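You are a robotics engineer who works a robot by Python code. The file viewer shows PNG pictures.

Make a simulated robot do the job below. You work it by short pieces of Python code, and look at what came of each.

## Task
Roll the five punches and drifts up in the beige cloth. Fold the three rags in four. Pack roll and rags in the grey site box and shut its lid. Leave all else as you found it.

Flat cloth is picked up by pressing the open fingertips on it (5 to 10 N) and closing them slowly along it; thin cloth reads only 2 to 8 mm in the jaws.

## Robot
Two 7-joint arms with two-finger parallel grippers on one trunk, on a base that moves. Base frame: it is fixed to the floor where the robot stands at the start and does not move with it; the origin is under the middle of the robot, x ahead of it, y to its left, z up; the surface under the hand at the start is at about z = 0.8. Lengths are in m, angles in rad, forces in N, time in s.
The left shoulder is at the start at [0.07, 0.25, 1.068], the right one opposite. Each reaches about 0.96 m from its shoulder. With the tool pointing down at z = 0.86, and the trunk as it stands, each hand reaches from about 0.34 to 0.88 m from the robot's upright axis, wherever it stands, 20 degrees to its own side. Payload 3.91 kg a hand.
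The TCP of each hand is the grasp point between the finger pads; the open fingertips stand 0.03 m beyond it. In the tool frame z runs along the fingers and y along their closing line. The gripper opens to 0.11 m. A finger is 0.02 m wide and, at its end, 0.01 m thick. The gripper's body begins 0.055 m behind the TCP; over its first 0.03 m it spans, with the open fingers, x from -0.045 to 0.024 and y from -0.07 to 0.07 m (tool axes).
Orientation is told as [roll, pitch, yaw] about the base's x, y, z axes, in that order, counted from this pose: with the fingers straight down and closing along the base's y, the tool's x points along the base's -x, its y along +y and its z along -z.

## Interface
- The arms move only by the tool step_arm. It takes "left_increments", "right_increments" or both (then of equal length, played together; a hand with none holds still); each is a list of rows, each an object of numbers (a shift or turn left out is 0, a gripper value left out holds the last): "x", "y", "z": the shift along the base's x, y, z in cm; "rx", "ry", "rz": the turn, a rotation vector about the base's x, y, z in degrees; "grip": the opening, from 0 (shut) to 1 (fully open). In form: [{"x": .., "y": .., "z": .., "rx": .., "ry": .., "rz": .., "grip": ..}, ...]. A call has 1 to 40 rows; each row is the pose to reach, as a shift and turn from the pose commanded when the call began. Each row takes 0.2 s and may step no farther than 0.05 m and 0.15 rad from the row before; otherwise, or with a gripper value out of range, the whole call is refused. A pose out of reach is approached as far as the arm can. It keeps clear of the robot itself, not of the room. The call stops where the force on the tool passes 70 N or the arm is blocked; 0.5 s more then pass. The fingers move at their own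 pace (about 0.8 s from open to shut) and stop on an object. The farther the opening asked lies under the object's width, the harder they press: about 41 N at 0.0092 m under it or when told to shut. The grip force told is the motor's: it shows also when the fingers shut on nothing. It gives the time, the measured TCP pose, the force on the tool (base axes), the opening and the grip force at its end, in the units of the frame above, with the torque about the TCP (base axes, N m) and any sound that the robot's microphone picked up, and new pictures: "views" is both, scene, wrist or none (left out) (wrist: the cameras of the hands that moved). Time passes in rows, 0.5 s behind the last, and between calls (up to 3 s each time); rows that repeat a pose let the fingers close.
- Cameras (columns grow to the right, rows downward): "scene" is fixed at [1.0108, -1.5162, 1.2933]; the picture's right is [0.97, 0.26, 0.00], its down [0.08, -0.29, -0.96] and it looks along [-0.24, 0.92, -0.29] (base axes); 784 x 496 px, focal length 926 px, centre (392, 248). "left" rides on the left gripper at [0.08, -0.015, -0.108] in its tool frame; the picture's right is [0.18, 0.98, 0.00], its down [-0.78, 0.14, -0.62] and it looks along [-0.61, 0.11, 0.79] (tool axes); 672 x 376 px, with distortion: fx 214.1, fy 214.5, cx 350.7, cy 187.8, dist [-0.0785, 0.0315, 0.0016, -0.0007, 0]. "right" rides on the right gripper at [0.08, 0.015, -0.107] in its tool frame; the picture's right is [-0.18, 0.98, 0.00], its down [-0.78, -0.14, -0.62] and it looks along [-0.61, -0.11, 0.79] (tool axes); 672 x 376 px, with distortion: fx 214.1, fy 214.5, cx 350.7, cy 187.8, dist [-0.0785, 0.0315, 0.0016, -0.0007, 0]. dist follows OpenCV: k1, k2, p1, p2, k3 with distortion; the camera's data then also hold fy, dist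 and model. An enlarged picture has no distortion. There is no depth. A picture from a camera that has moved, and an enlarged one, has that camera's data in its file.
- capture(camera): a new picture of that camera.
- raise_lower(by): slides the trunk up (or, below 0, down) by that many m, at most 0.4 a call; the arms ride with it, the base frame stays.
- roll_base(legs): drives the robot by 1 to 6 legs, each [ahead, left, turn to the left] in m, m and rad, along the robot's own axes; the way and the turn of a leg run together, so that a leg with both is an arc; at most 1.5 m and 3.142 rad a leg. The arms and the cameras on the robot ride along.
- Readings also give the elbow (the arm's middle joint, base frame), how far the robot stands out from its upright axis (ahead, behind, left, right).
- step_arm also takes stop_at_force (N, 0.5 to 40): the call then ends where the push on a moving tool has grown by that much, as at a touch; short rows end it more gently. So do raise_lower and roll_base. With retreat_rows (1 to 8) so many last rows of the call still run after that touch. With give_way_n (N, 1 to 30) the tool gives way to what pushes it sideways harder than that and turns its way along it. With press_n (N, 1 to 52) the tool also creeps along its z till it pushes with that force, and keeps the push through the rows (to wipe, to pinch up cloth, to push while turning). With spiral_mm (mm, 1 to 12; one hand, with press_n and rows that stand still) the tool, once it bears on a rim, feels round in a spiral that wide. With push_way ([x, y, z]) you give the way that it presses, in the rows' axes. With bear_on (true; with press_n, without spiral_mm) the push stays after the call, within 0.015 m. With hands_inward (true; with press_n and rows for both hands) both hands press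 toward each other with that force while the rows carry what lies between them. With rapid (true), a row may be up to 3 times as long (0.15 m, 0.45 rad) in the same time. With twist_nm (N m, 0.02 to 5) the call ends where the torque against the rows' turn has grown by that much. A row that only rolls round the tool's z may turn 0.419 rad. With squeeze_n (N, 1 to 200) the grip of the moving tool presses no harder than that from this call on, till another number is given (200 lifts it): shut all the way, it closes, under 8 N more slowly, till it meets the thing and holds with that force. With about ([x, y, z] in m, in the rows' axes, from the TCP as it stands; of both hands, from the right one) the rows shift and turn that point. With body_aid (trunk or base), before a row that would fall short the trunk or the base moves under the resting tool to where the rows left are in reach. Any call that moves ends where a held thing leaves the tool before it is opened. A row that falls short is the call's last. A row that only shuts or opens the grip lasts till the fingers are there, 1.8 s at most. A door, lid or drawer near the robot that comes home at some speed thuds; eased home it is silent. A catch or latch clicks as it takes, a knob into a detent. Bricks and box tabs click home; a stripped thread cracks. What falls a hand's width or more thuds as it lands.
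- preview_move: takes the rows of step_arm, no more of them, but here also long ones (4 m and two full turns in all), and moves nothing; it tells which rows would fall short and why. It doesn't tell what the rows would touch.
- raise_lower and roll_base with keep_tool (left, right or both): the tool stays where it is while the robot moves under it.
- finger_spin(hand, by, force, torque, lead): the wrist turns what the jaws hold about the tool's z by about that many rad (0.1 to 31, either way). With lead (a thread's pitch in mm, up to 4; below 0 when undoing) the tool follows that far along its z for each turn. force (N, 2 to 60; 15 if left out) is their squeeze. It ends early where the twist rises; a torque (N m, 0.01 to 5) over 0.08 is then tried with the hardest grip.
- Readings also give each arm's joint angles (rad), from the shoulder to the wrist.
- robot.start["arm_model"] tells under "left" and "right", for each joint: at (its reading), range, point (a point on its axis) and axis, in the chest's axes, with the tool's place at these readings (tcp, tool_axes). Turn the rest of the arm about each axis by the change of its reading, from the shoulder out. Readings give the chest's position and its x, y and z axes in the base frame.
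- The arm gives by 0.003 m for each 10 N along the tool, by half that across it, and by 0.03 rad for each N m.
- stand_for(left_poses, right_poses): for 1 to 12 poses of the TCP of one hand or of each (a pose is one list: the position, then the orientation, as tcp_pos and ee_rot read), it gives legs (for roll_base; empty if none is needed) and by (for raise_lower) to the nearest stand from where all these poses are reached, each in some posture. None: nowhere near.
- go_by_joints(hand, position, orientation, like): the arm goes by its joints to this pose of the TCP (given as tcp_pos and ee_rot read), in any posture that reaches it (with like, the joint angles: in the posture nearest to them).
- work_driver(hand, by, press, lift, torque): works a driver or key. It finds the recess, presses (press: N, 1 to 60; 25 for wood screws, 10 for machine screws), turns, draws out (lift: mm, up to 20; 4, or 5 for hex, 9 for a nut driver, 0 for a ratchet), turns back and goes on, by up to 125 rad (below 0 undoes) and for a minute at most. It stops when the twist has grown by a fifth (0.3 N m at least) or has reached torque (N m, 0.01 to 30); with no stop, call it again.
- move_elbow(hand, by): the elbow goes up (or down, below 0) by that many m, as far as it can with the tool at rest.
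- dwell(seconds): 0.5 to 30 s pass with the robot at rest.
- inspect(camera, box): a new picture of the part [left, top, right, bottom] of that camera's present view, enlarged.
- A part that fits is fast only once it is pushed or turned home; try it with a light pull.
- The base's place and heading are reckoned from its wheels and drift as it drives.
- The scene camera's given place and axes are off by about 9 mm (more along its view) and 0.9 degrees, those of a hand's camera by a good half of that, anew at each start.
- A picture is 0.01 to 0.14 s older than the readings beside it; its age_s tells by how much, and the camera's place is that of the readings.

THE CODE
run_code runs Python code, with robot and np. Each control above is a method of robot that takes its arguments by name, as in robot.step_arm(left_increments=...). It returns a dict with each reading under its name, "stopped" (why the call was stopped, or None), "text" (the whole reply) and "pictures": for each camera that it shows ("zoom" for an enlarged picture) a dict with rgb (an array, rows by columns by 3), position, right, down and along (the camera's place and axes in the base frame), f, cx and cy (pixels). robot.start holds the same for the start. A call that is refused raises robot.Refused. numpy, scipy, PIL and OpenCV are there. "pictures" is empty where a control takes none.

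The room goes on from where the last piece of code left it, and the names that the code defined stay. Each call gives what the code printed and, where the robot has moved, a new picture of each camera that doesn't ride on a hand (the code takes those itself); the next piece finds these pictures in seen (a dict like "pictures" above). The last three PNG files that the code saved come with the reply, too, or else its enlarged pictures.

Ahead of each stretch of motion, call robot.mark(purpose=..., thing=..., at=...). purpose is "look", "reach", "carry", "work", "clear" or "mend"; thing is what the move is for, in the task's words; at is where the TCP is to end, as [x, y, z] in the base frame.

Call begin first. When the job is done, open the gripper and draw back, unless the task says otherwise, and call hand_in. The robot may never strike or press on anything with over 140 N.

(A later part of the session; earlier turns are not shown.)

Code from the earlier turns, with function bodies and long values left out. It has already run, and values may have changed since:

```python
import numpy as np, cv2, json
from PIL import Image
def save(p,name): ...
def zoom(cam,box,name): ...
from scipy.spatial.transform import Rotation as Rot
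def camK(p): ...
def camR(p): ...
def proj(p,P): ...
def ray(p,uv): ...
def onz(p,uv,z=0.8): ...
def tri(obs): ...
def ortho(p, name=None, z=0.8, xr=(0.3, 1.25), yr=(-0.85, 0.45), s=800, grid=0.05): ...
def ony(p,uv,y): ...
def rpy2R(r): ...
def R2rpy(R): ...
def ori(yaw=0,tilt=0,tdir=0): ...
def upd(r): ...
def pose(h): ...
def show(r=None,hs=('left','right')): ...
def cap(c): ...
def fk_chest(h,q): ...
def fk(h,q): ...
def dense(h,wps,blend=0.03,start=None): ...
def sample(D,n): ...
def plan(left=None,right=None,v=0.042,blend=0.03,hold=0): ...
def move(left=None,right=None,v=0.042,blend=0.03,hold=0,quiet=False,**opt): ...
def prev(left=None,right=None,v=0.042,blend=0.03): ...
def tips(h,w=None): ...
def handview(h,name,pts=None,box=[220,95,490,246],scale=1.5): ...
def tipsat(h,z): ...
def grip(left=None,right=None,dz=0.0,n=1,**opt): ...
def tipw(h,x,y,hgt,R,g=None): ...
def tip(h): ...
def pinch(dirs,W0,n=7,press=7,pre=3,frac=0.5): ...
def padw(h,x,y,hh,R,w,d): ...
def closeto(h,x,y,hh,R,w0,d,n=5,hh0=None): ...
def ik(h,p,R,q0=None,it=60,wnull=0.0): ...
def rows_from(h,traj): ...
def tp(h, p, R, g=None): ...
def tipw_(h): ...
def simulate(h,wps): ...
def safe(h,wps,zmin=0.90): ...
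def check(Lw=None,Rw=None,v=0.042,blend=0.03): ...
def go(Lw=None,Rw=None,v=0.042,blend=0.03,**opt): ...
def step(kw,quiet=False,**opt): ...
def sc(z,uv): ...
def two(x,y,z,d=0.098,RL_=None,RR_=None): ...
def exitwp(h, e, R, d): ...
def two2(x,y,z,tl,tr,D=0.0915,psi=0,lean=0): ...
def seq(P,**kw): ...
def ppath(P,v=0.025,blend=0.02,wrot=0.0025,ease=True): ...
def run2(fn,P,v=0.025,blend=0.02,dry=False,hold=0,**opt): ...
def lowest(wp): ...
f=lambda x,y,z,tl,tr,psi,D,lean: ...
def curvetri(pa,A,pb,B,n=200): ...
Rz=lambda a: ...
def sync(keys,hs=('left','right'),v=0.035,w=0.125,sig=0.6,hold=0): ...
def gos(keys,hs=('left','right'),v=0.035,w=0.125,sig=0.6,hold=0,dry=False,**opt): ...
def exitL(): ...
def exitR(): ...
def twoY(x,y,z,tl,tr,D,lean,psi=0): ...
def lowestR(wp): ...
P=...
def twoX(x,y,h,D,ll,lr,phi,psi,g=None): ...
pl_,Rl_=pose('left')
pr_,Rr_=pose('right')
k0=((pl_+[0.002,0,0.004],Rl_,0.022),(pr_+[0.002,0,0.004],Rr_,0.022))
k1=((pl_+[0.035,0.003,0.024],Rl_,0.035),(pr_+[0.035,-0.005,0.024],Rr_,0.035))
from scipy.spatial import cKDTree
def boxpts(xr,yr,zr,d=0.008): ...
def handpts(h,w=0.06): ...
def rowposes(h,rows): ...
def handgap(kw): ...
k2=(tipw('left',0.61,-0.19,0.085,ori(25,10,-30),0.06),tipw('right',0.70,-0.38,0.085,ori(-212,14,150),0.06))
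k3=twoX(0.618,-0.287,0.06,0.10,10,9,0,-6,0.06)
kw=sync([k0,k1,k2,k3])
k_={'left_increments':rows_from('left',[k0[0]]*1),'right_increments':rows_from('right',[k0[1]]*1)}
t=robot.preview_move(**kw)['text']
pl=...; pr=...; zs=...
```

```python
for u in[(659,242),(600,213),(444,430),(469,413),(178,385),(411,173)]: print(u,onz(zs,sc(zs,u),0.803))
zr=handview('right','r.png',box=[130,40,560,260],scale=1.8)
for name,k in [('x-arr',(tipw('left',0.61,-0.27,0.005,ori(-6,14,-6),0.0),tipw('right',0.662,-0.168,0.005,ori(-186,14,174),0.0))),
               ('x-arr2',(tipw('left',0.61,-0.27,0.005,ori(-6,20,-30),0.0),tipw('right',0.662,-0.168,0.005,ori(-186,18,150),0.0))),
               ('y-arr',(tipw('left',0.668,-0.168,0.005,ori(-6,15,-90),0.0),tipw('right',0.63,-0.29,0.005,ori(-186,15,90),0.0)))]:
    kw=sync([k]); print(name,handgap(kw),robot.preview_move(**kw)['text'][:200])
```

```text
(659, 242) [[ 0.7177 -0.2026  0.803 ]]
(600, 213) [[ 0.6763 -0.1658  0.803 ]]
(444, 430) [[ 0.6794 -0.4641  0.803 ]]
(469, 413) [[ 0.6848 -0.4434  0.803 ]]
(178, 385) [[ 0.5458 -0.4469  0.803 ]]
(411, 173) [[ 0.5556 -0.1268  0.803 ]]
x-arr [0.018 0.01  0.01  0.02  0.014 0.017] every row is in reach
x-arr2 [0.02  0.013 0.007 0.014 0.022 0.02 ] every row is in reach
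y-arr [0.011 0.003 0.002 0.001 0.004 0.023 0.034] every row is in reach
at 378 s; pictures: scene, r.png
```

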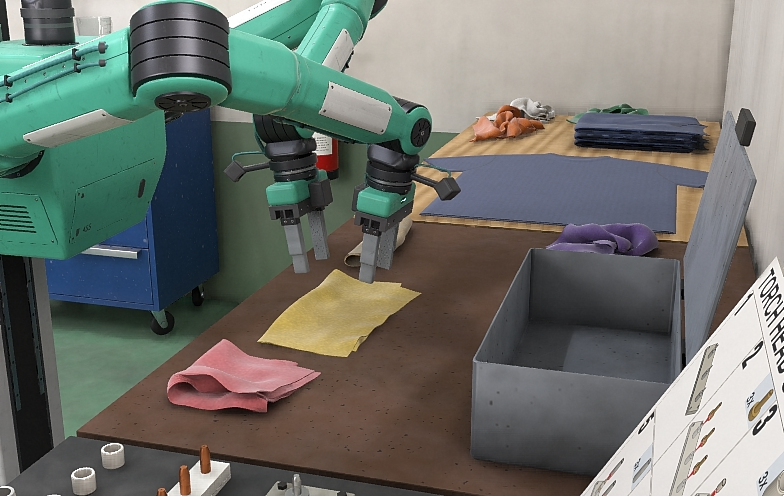

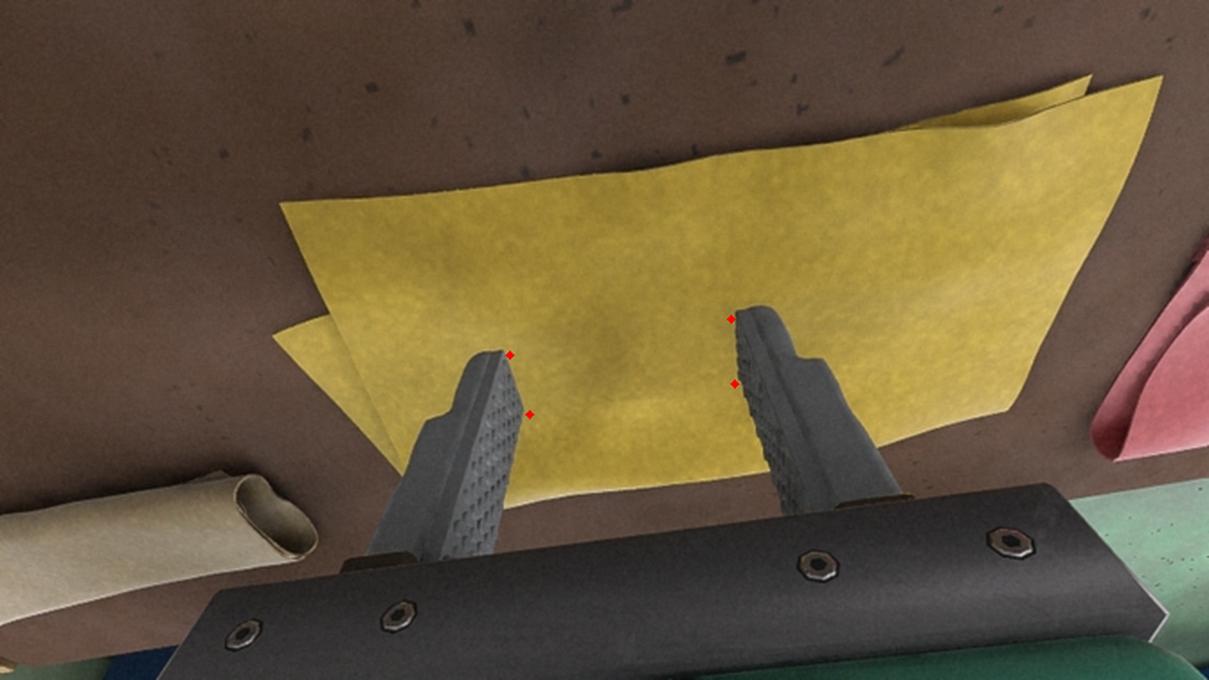

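```python
RLs=ori(-6,16,-15); RRs=ori(-186,15,165)
keys=[(tipw('left',0.575,-0.275,0.05,ori(-6,13,-10),0.0),tipw('right',0.678,-0.19,0.045,ori(-186,14,170),0.0)),
      (tipw('left',0.605,-0.27,0.03,RLs,0.0),tipw('right',0.669,-0.167,0.02,RRs,0.0)),
      (tipw('left',0.605,-0.27,0.008,RLs,0.0),tipw('right',0.669,-0.167,0.006,RRs,0.0))]
kw=sync(keys,v=0.025); print(handgap(kw),robot.preview_move(**kw)['text'][:200])
assert handgap(kw).min()>0.015
robot.mark(purpose='mend',thing='yellow rag',at=[float(v) for v in keys[-1][0][0]])
r=step(kw)
print(tip('left'),tip('right'))
zs=zoom('scene',[250,220,450,370],'s.png')
zr=handview('right','r.png',box=[200,80,600,280],scale=1.8)
```

```text
[0.023 0.025 0.026 0.033 0.045 0.045 0.031 0.026 0.026] every row is in reach
t 380.6 stopped: None
  left pos [0.5973, -0.2688, 0.8396] rot [ -2.4 -15.5  -5.9] F [-0.1, 0.5, 0.3] w 0.0 gf 29.3 q [1.977, 0.243, -2.128, 2.032, -1.707, 0.979, -1.447]
  right pos [0.676, -0.168, 0.8334] rot [ -2.5 -14.6 174.5] F [0.0, 0.5, 0.2] w 0.0 gf 30.9 q [1.747, -0.002, -1.981, 1.276, -1.004, 1.278, 1.208]
[ 0.6052 -0.2709  0.0086] [ 0.6686 -0.166   0.0062]
at 381 s; pictures: scene, s.png, r.png
```

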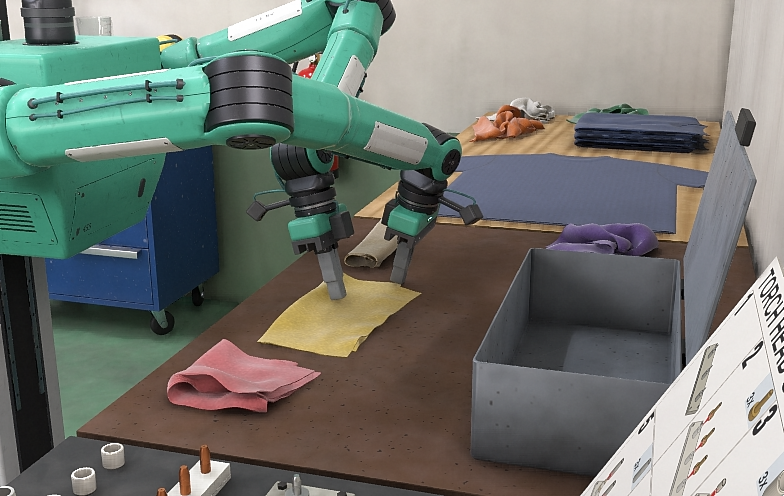

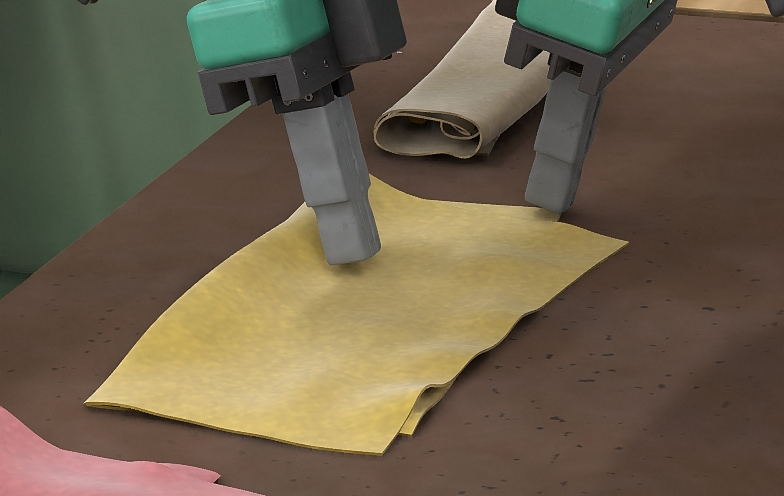

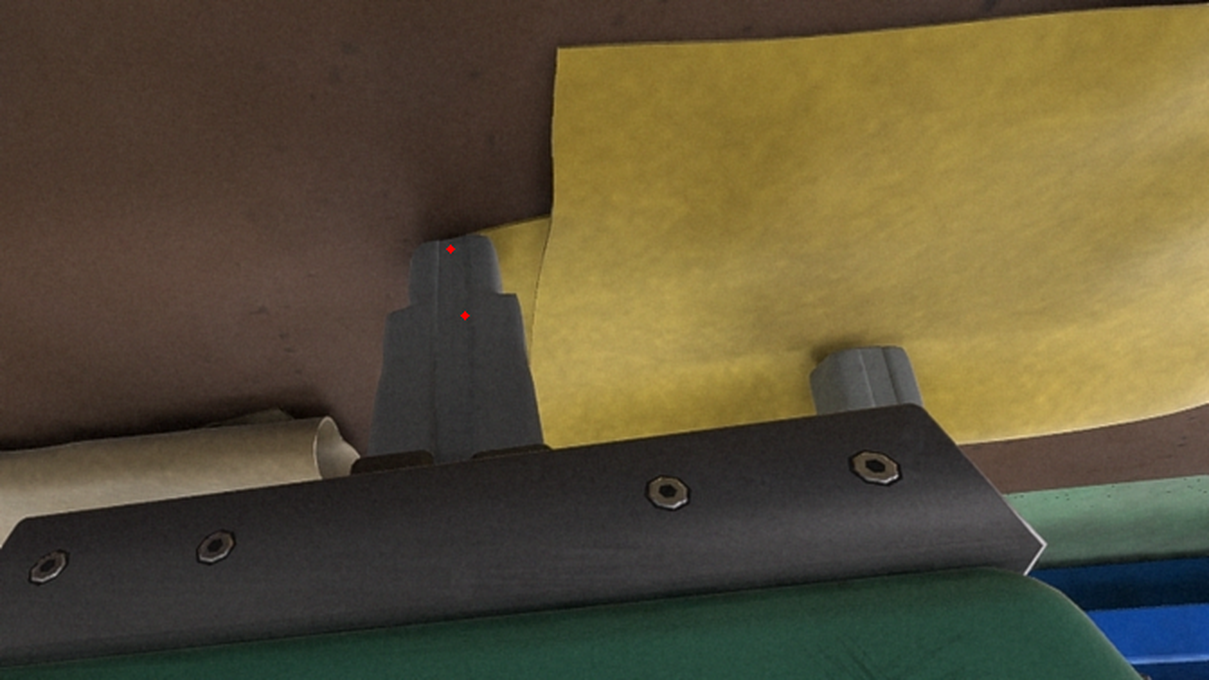

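```python
RLs=ori(-6,23,-10); RRs=ori(-186,21,170)
keys=[(tipw('left',0.603,-0.255,0.032,ori(-6,21,-12),0.0),tipw('right',0.666,-0.168,0.008,ori(-186,19,168),0.0)),
      (tipw('left',0.608,-0.20,0.03,RLs,0.0),tipw('right',0.664,-0.169,0.007,RRs,0.0)),
      (tipw('left',0.610,-0.196,0.009,RLs,0.0),tipw('right',0.664,-0.169,0.005,RRs,0.0))]
kw=sync(keys,v=0.022,sig=0.4); print(handgap(kw),robot.preview_move(**kw)['text'][:200])
assert handgap(kw).min()>0.015
r=step(kw)
r=step({'right_increments':[{}]*3},press_n=7,bear_on=True)
print(tip('left'),tip('right'))
zs=zoom('scene',[250,220,450,370],'s.png')
zl=handview('left','l.png',box=[170,60,500,246],scale=1.8)
```

```text
[0.027 0.036 0.033 0.025 0.025 0.02  0.018] every row is in reach
t 382.4 stopped: None
  left pos [0.5982, -0.1933, 0.8383] rot [ -1.8 -23.2  -5.4] F [0.3, 0.6, 0.1] w 0.0 gf 29.7 q [2.023, 0.408, -2.231, 2.203, -1.974, 0.974, -1.33]
  right pos [0.6752, -0.1705, 0.8315] rot [ -1.5 -21.1 174.2] F [0.2, 1.1, 2.0] w 0.0 gf 31.3 q [1.703, -0.012, -1.958, 1.196, -0.932, 1.374, 1.15]
t 383.2 stopped: None
  right pos [0.675, -0.1704, 0.8313] rot [ -1.6 -21.  174.2] F [0.9, 0.9, 6.9] w 0.0 gf 30.9 q [1.703, -0.012, -1.96, 1.196, -0.934, 1.372, 1.15]
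[ 0.6096 -0.1956  0.0087] [ 0.6644 -0.1685  0.0051]
at 383 s; pictures: scene, s.png, l.png
```

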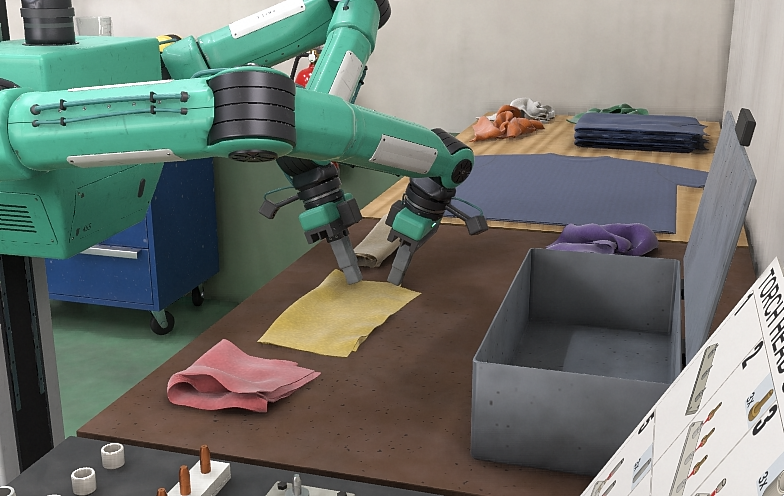

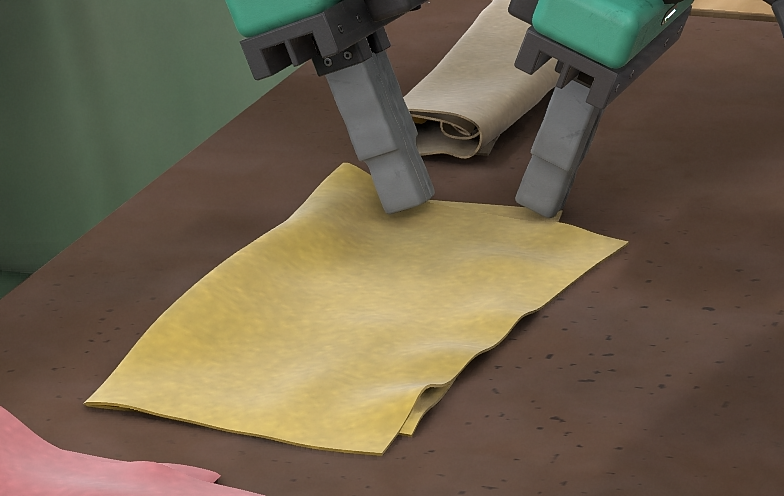

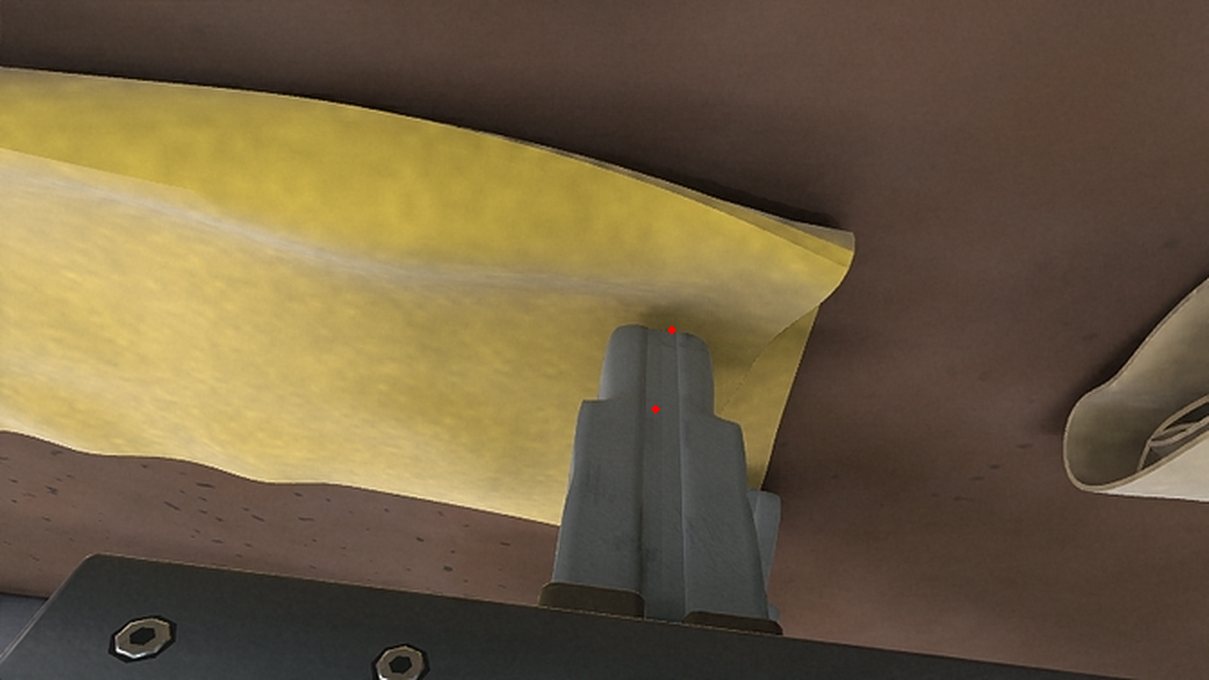

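```python
rows=[{}]*3+[dict(x=-3.0*k/6,y=0.6*k/6) for k in range(1,7)]
r=step({'left_increments':rows},press_n=2.5)
show(hs=('right',)); print(tip('left'),tip('right'))
zs=zoom('scene',[250,220,450,370],'s.png')
zr=handview('right','r.png',box=[200,60,600,280],scale=1.8)
```

```text
t 385.5 stopped: None
  left pos [0.5722, -0.1886, 0.8354] rot [ -1.8 -23.8  -5.4] F [3.9, -0.9, 8.7] w 0.0 gf 29.6 q [2.016, 0.419, -2.229, 2.278, -2.035, 1.012, -1.25]
t 385.5 stopped: None
  right pos [0.674, -0.1708, 0.8315] rot [ -1.6 -21.1 174.2] F [-1.0, -0.6, 9.7] w 0.0 gf 30.7 q [1.702, -0.012, -1.96, 1.194, -0.932, 1.374, 1.15]
[ 0.5842 -0.1907  0.0059] [ 0.6634 -0.1689  0.0053]
at 386 s; pictures: scene, s.png, r.png
```

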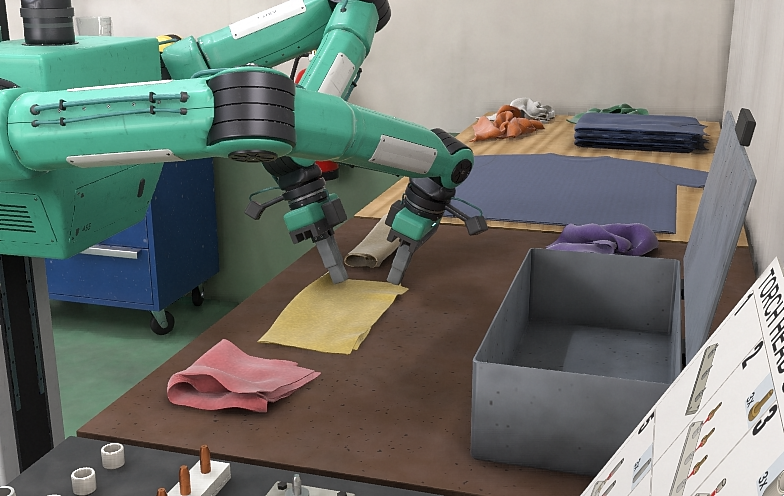

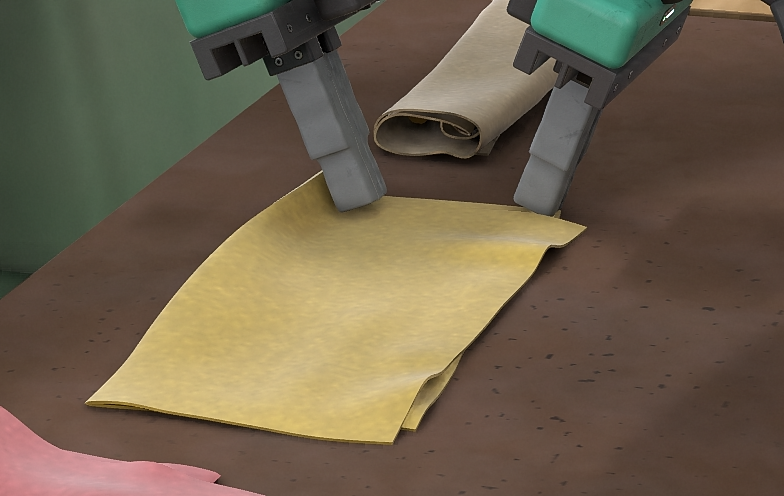

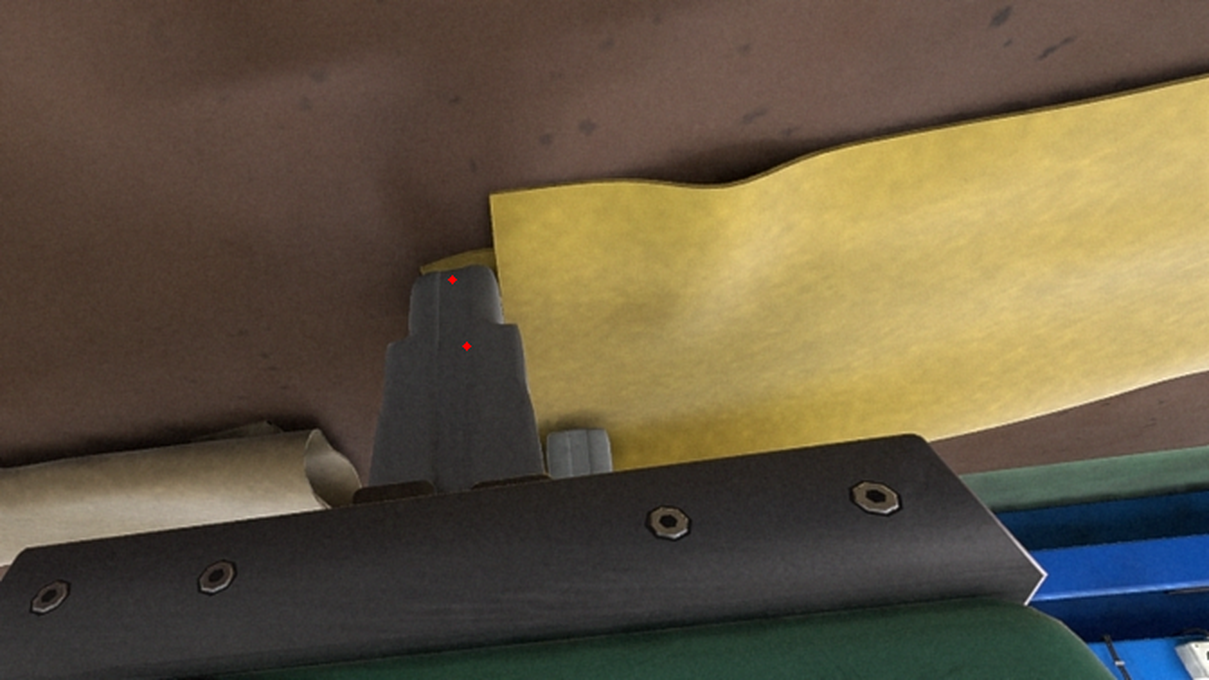

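```python
for u in[(586,228),(392,443),(416,430),(85,404)]: print(u,onz(zs,sc(zs,u),0.803))
tl_=tip('left'); tr_=tip('right')
keys=[(tipw('left',tl_[0]+0.002,tl_[1],0.04,ori(-6,21,-10),0.0),tipw('right',tr_[0]+0.003,tr_[1],0.03,ori(-186,19,170),0.0)),
      twoX(0.62,-0.28,0.05,0.10,13,12,0,-3,0.062),
      twoX(0.62,-0.309,0.03,0.10,10,9,0,-2,0.062)]
kw=sync(keys,v=0.03); print(handgap(kw),robot.preview_move(**kw)['text'][:200])
assert handgap(kw).min()>0.015
robot.mark(purpose='reach',thing='yellow rag',at=[float(v) for v in keys[-1][0][0]])
r=step(kw)
zs=zoom('scene',[230,230,430,380],'s.png')
pl=cap('left'); pr=cap('right')
a=ortho(pl,None,0.805,(0.48,0.76),(-0.49,-0.13),s=1600); b=ortho(pr,None,0.805,(0.48,0.76),(-0.49,-0.13),s=1600)
Image.fromarray(np.hstack([a,b])).save('o.png')
```

```text
(586, 228) [[ 0.6943 -0.19    0.803 ]]
(392, 443) [[ 0.679 -0.453  0.803]]
(416, 430) [[ 0.6845 -0.4383  0.803 ]]
(85, 404) [[ 0.5467 -0.4475  0.803 ]]
[0.042 0.038 0.037 0.035 0.033 0.03  0.024 0.022] every row is in reach
t 388.2 stopped: None
  left pos [0.564, -0.3064, 0.8578] rot [ 0.1 -9.5 -2.2] F [0.2, 0.5, 0.3] w 0.0623 gf 0.1 q [1.986, 0.141, -2.042, 1.984, -1.508, 1.075, -1.408]
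  right pos [0.6748, -0.3116, 0.8548] rot [ -0.2  -9.2 177.9] F [0.0, 0.8, -0.2] w 0.0623 gf 0.0 q [1.857, 0.309, -2.037, 1.597, -1.136, 1.258, 1.154]
at 388 s; pictures: scene, s.png, o.png
```

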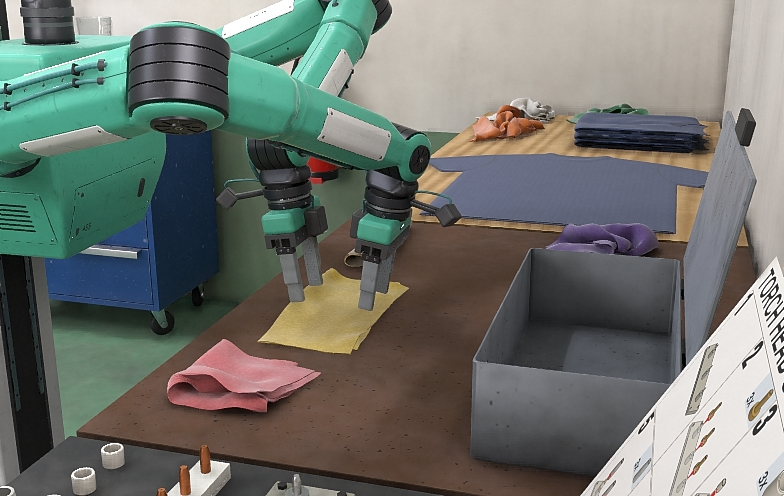

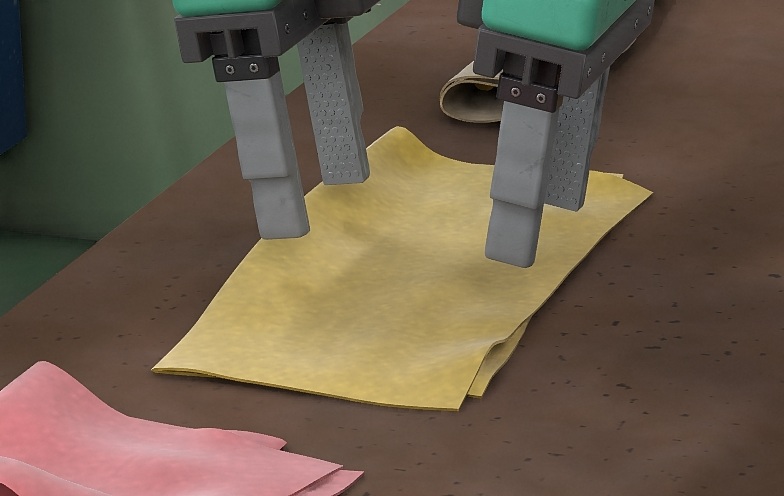

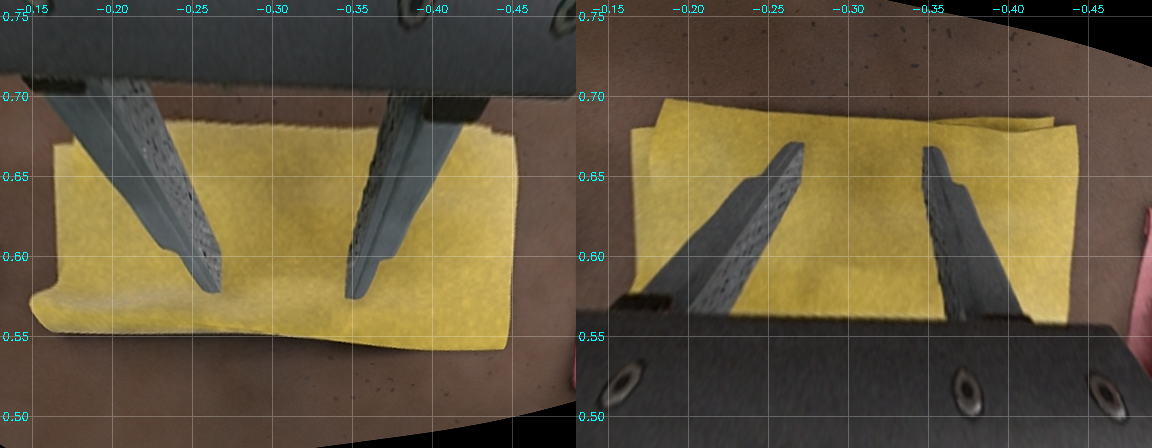

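```python
k=twoX(0.619,-0.307,0.007,0.096,11,10,0,-2,0.062)
kw=sync([k],v=0.02); assert handgap(kw).min()>0.015
r=step(kw,quiet=True)
robot.mark(purpose='work',thing='yellow rag',at=[float(v) for v in k[0][0]])
r=pinch({'left':(0,1),'right':(0,1)},0.062,n=8,press=7,frac=0)
zs=zoom('scene',[230,230,430,380],'s.png')
zl=handview('left','l.png',box=[170,60,520,246],scale=1.6)
zr=handview('right','r.png',box=[170,60,520,246],scale=1.6)
```

```text
t 398.2 stopped: None
  left pos [0.5665, -0.3057, 0.8352] rot [ -0.4 -10.9  -1.6] F [0.2, 0.1, 9.3] w 0.004 gf 7.3 q [1.962, 0.124, -2.087, 1.984, -1.585, 1.033, -1.354]
  right pos [0.6711, -0.3087, 0.8317] rot [  0.3  -9.4 178. ] F [-0.4, 0.6, 6.8] w 0.0112 gf 37.7 q [1.82, 0.295, -2.051, 1.592, -1.162, 1.236, 1.162]
at 398 s; pictures: scene, s.png, l.png, r.png
```

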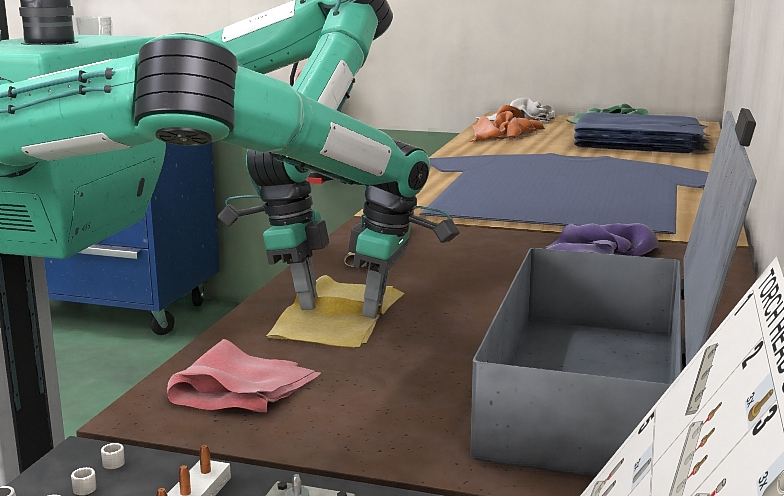

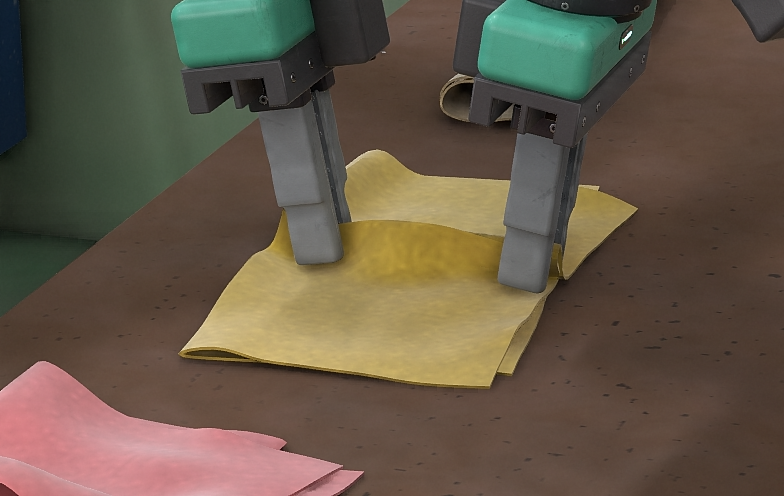

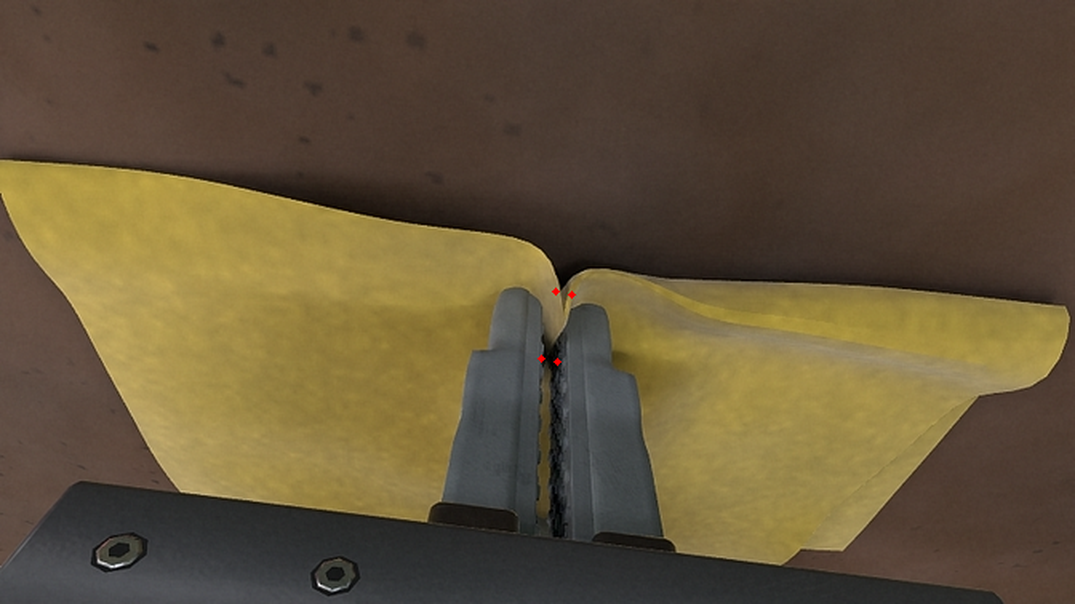

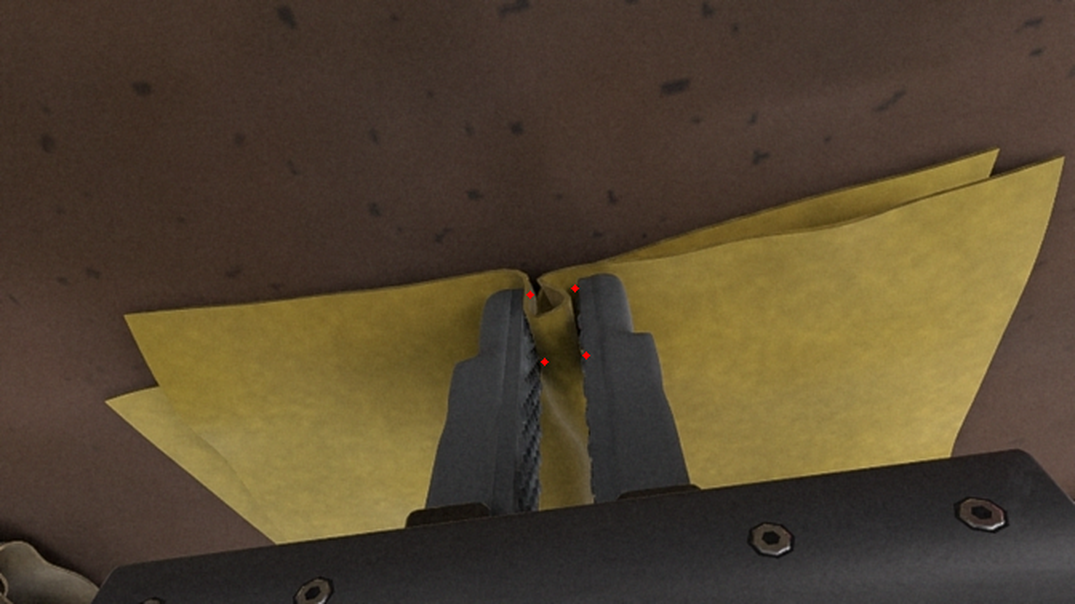

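```python
fX=lambda x,y,h,D,ll,lr,phi,psi: twoX(x,y,h,D,ll,lr,phi,psi,0.0)
P=[(0.619,-0.307,0.004,0.096,11,10,0,-2),(0.619,-0.307,0.13,0.096,11,10,0,-2),(0.66,-0.38,0.175,0.096,11,10,0,-1)]
robot.mark(purpose='work',thing='yellow rag',at=[float(v) for v in fX(*P[-1])[0][0]])
r=run2(fX,P,v=0.022)
zs=zoom('scene',[230,150,470,380],'s.png')
zl=handview('left','l.png',box=[170,40,520,246],scale=1.6)
zr=handview('right','r.png',box=[170,40,520,246],scale=1.6)
```

```text
t 401.7 stopped: None
  left pos [0.6069, -0.3791, 1.0028] rot [  0.3 -11.   -1.2] F [0.0, 0.5, 0.0] w 0.0037 gf 6.1 q [2.131, 0.042, -1.848, 1.681, -1.223, 1.288, -1.623]
  right pos [0.7131, -0.3809, 1.0] rot [ -0.2 -10.6 179. ] F [0.0, 0.8, -0.1] w 0.0109 gf 37.0 q [2.019, 0.428, -1.946, 1.477, -0.997, 1.548, 0.949]
at 402 s; pictures: scene, s.png, l.png, r.png
```

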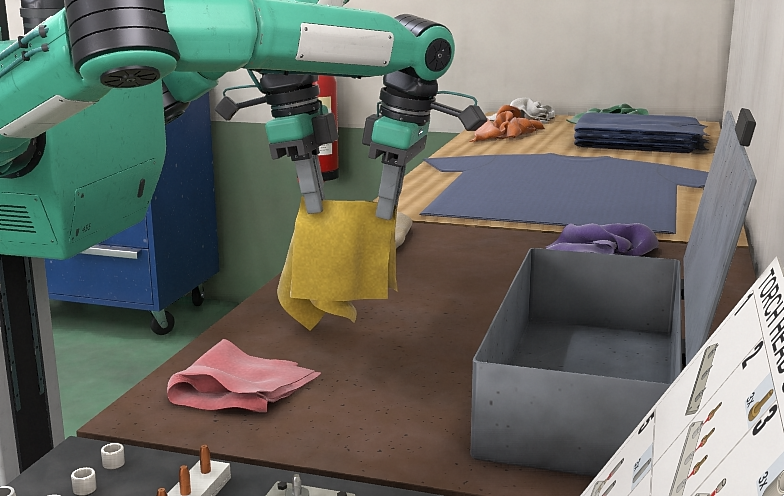

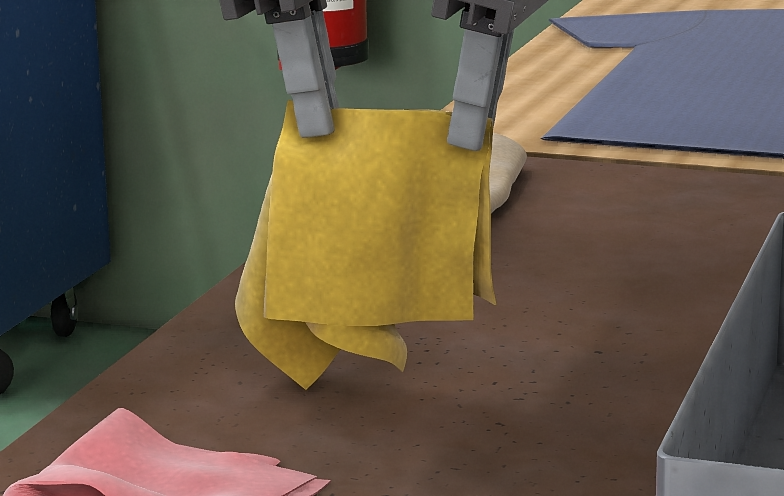

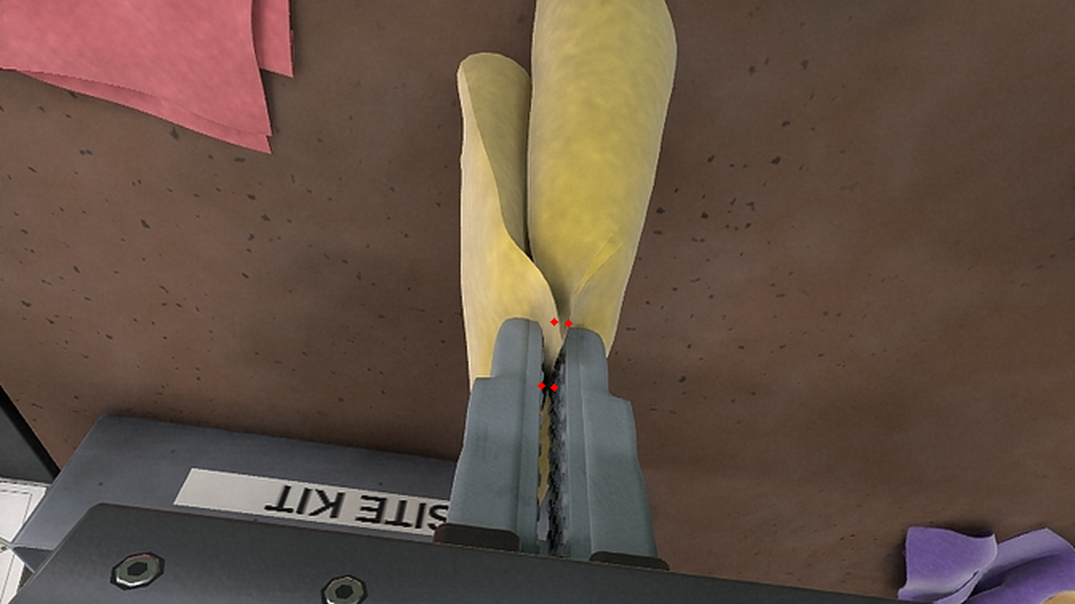

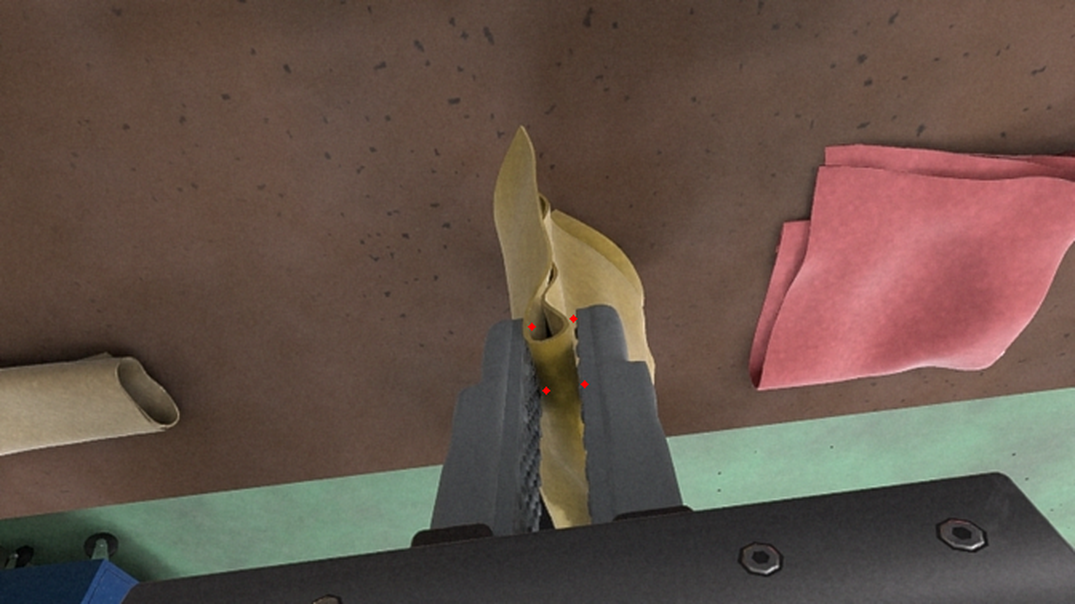

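```python
k1=fX(0.65,-0.375,0.31,0.096,11,10,0,0)
k2=(tipw('left',0.597,-0.372,0.345,ori(0,14,0),0.045),tipw('right',0.70,-0.375,0.335,ori(-180,10,180),0.0))
k3=(tipw('left',0.585,-0.27,0.35,ori(20,30,-50),0.06),tipw('right',0.695,-0.375,0.37,ori(-160,8,170),0.0))
k4=(tp('left',[0.67,-0.22,1.10],ori(90,84,-90),0.07),tp('right',[0.67,-0.37,1.21],ori(-92,4,90),0.0))
kw=sync([k1,k2,k3,k4],v=0.032); print(handgap(kw),robot.preview_move(**kw)['text'][:300],safe('left',[k[0] for k in(k1,k2,k3,k4)])[:2],safe('right',[k[1] for k in(k1,k2,k3,k4)])[:2])
print([round(r_.get('grip',-1),2) for r_ in kw['left_increments']])
```

```text
[0.021 0.021 0.021 0.021 0.024 0.031 0.034 0.044 0.055 0.066 0.064 0.063 0.068 0.07  0.071 0.071 0.075 0.083 0.095 0.108 0.122 0.137 0.151 0.162
 0.168 0.171] every row is in reach (True, np.float64(1.08)) (True, np.float64(1.23))
[0.0, 0.0, 0.0, 0.0, 0.0, 0.41, 0.55, 0.55, 0.55, 0.55, 0.64, 0.64, 0.64, 0.64, 0.64, 0.64, 0.64, 0.64, 0.64, 0.64, 0.64, 0.64, 0.64, 0.64, 0.64, 0.64]
at 402 s; pictures: scene
```

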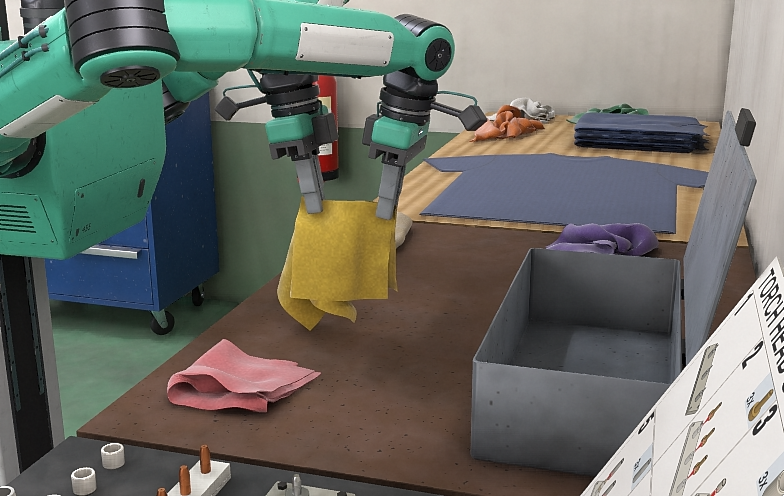

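```python
for i in(3,4): kw['left_increments'][i]['grip']=0.41
robot.mark(purpose='mend',thing='yellow rag',at=[float(v) for v in k4[0][0]])
r=step(kw)
```

```text
t 408.7 stopped: None
  left pos [0.6695, -0.1903, 1.104] rot [ 0.9 83.8 90.7] F [-0.8, 2.8, 1.1] w 0.0698 gf 0.1 q [1.595, 0.915, -1.461, 1.857, -0.288, 0.663, -1.23]
  right pos [0.6699, -0.3723, 1.2394] rot [ -0.1   4.1 -92. ] F [0.2, 0.7, -0.4] w 0.0099 gf 33.4 q [2.25, 0.436, -1.646, 1.372, -0.958, 1.827, -0.522]
at 409 s; pictures: scene
```

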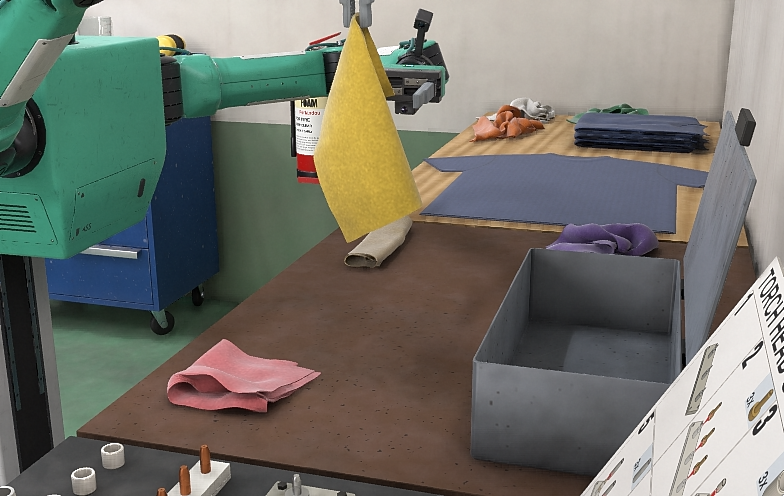

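```python
zs=zoom('scene',[250,0,500,300],'s.png')
zl=handview('left','l.png',box=[190,0,520,220])
zr=handview('right','r.png',box=[220,20,490,220])
```

```text
at 410 s; pictures: s.png, l.png, r.png
```

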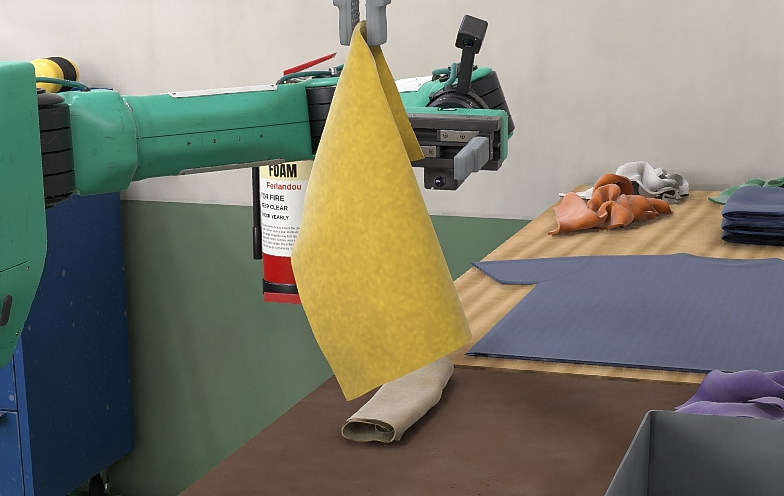

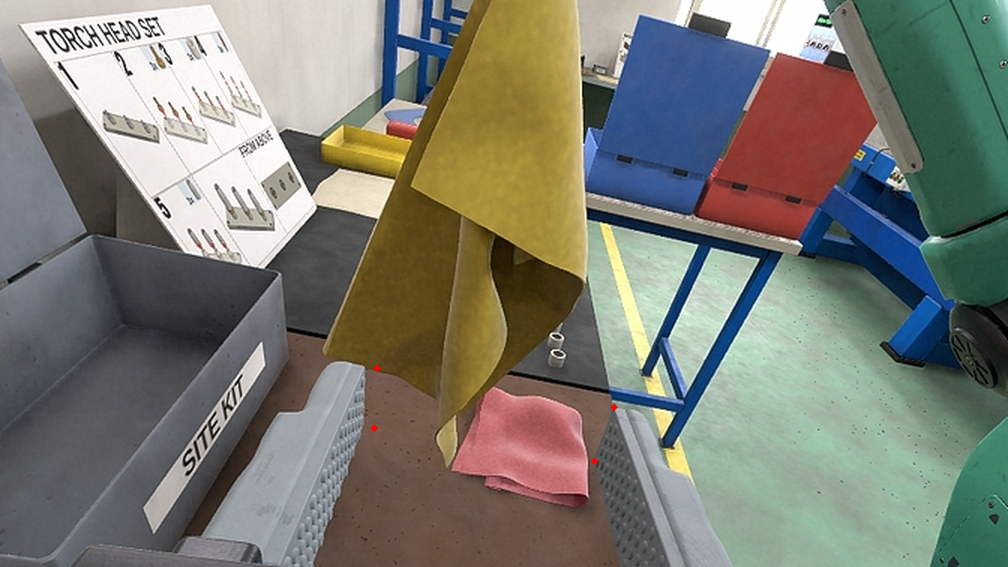

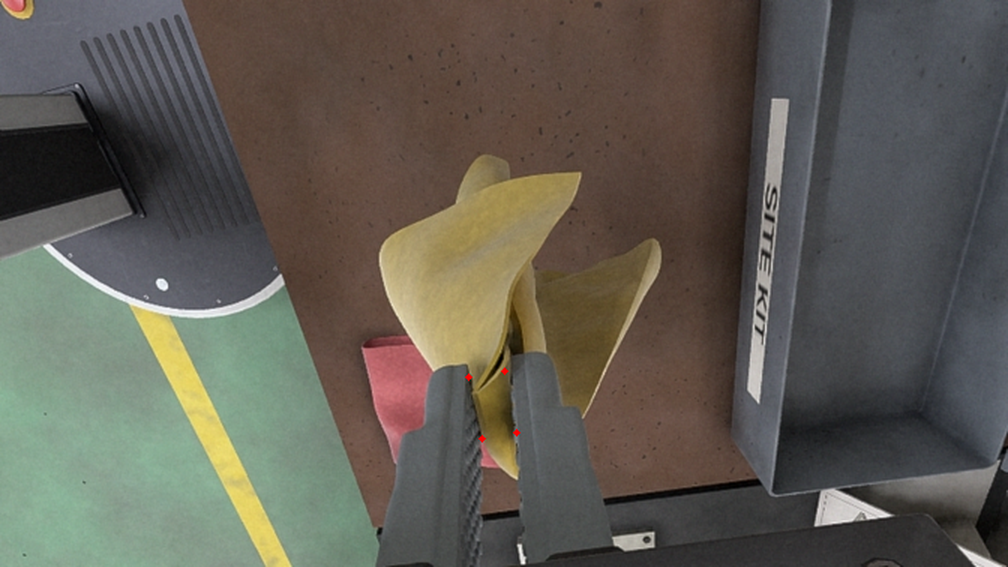

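```python
Ca,e=tri([(zs,sc(zs,(424,157))),(zl,np.array((412,188))/1.5),(zr,np.array((580,173))/1.5)]); print(Ca,e)
Bd,e=tri([(zl,np.array((585,280))/1.5),(zr,np.array((381,255))/1.5)]); print(Bd,e)
print(tri([(zl,np.array((462,213))/1.5),(zr,np.array((515,180))/1.5)]))
d=Bd-Ca; print(np.degrees(np.arctan2(d[1],d[0])),np.degrees(np.arcsin(d[2]/np.linalg.norm(d))),Ca-tipw_('right'))
```

```text
[ 0.7083 -0.3301  1.1258] [0.002278037670330097, 0.0017942565153013343, 0.0012161903675547113]
[ 0.625  -0.3458  1.0979] [0.0002019951819460423, 0.00020199518194602206]
(array([ 0.687 , -0.3268,  1.1228]), [0.0006725774679313451, 0.0006725774679312713])
-169.31840816314087 -18.214651487664963 [ 0.0383  0.04   -0.0837]
at 410 s; pictures: none, as the robot has not moved
```

```python
t0=tipw_('right'); A2=np.array([0.69,-0.37,1.21]); Cp=A2+Rz(70)@(Ca-t0); print(Cp)
RLm=ori(72,78,-108)
keys=[(tp('left',Cp-RLm[:,2]*0.05+RLm[:,0]*0.009,RLm,0.04),tp('right',A2,Rz(70)@pose('right')[1]))]
kw=sync(keys); print(handgap(kw))
robot.mark(purpose='reach',thing='yellow rag',at=[float(v) for v in keys[-1][0][0]])
r=gos(keys)
```

```text
[ 0.6655 -0.3203  1.1263]
[0.167 0.156 0.145 0.133 0.122 0.112 0.102 0.093 0.085 0.077 0.072 0.069]
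t 412.4 stopped: None
  left pos [0.6886, -0.2479, 1.1512] rot [ 0.4 78.4 72.7] F [-0.6, 2.6, 1.0] w 0.04 gf 0.0 q [1.693, 0.644, -1.443, 1.545, -0.276, 1.038, -1.204]
  right pos [0.6919, -0.3702, 1.2393] rot [ -0.1   4.4 -21.9] F [0.0, 0.6, -0.3] w 0.0031 gf 5.4 q [2.253, 0.36, -1.717, 1.232, -0.92, 1.892, -1.826]
at 412 s; pictures: scene
```

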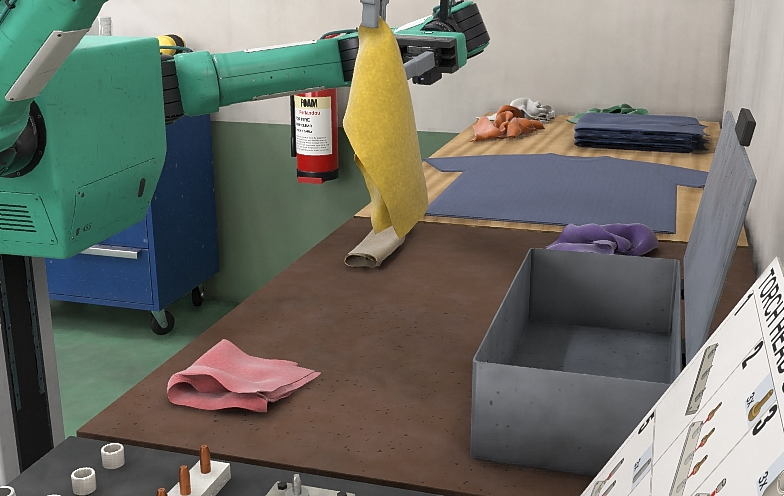

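```python
zs=zoom('scene',[300,0,480,200],'s.png')
zl=handview('left','l.png',pts=np.array([Cp]),box=[220,20,490,220])
zr=handview('right','r.png',pts=np.array([Cp]),box=[220,20,490,220])
```

```text
at 415 s; pictures: s.png, l.png, r.png
```

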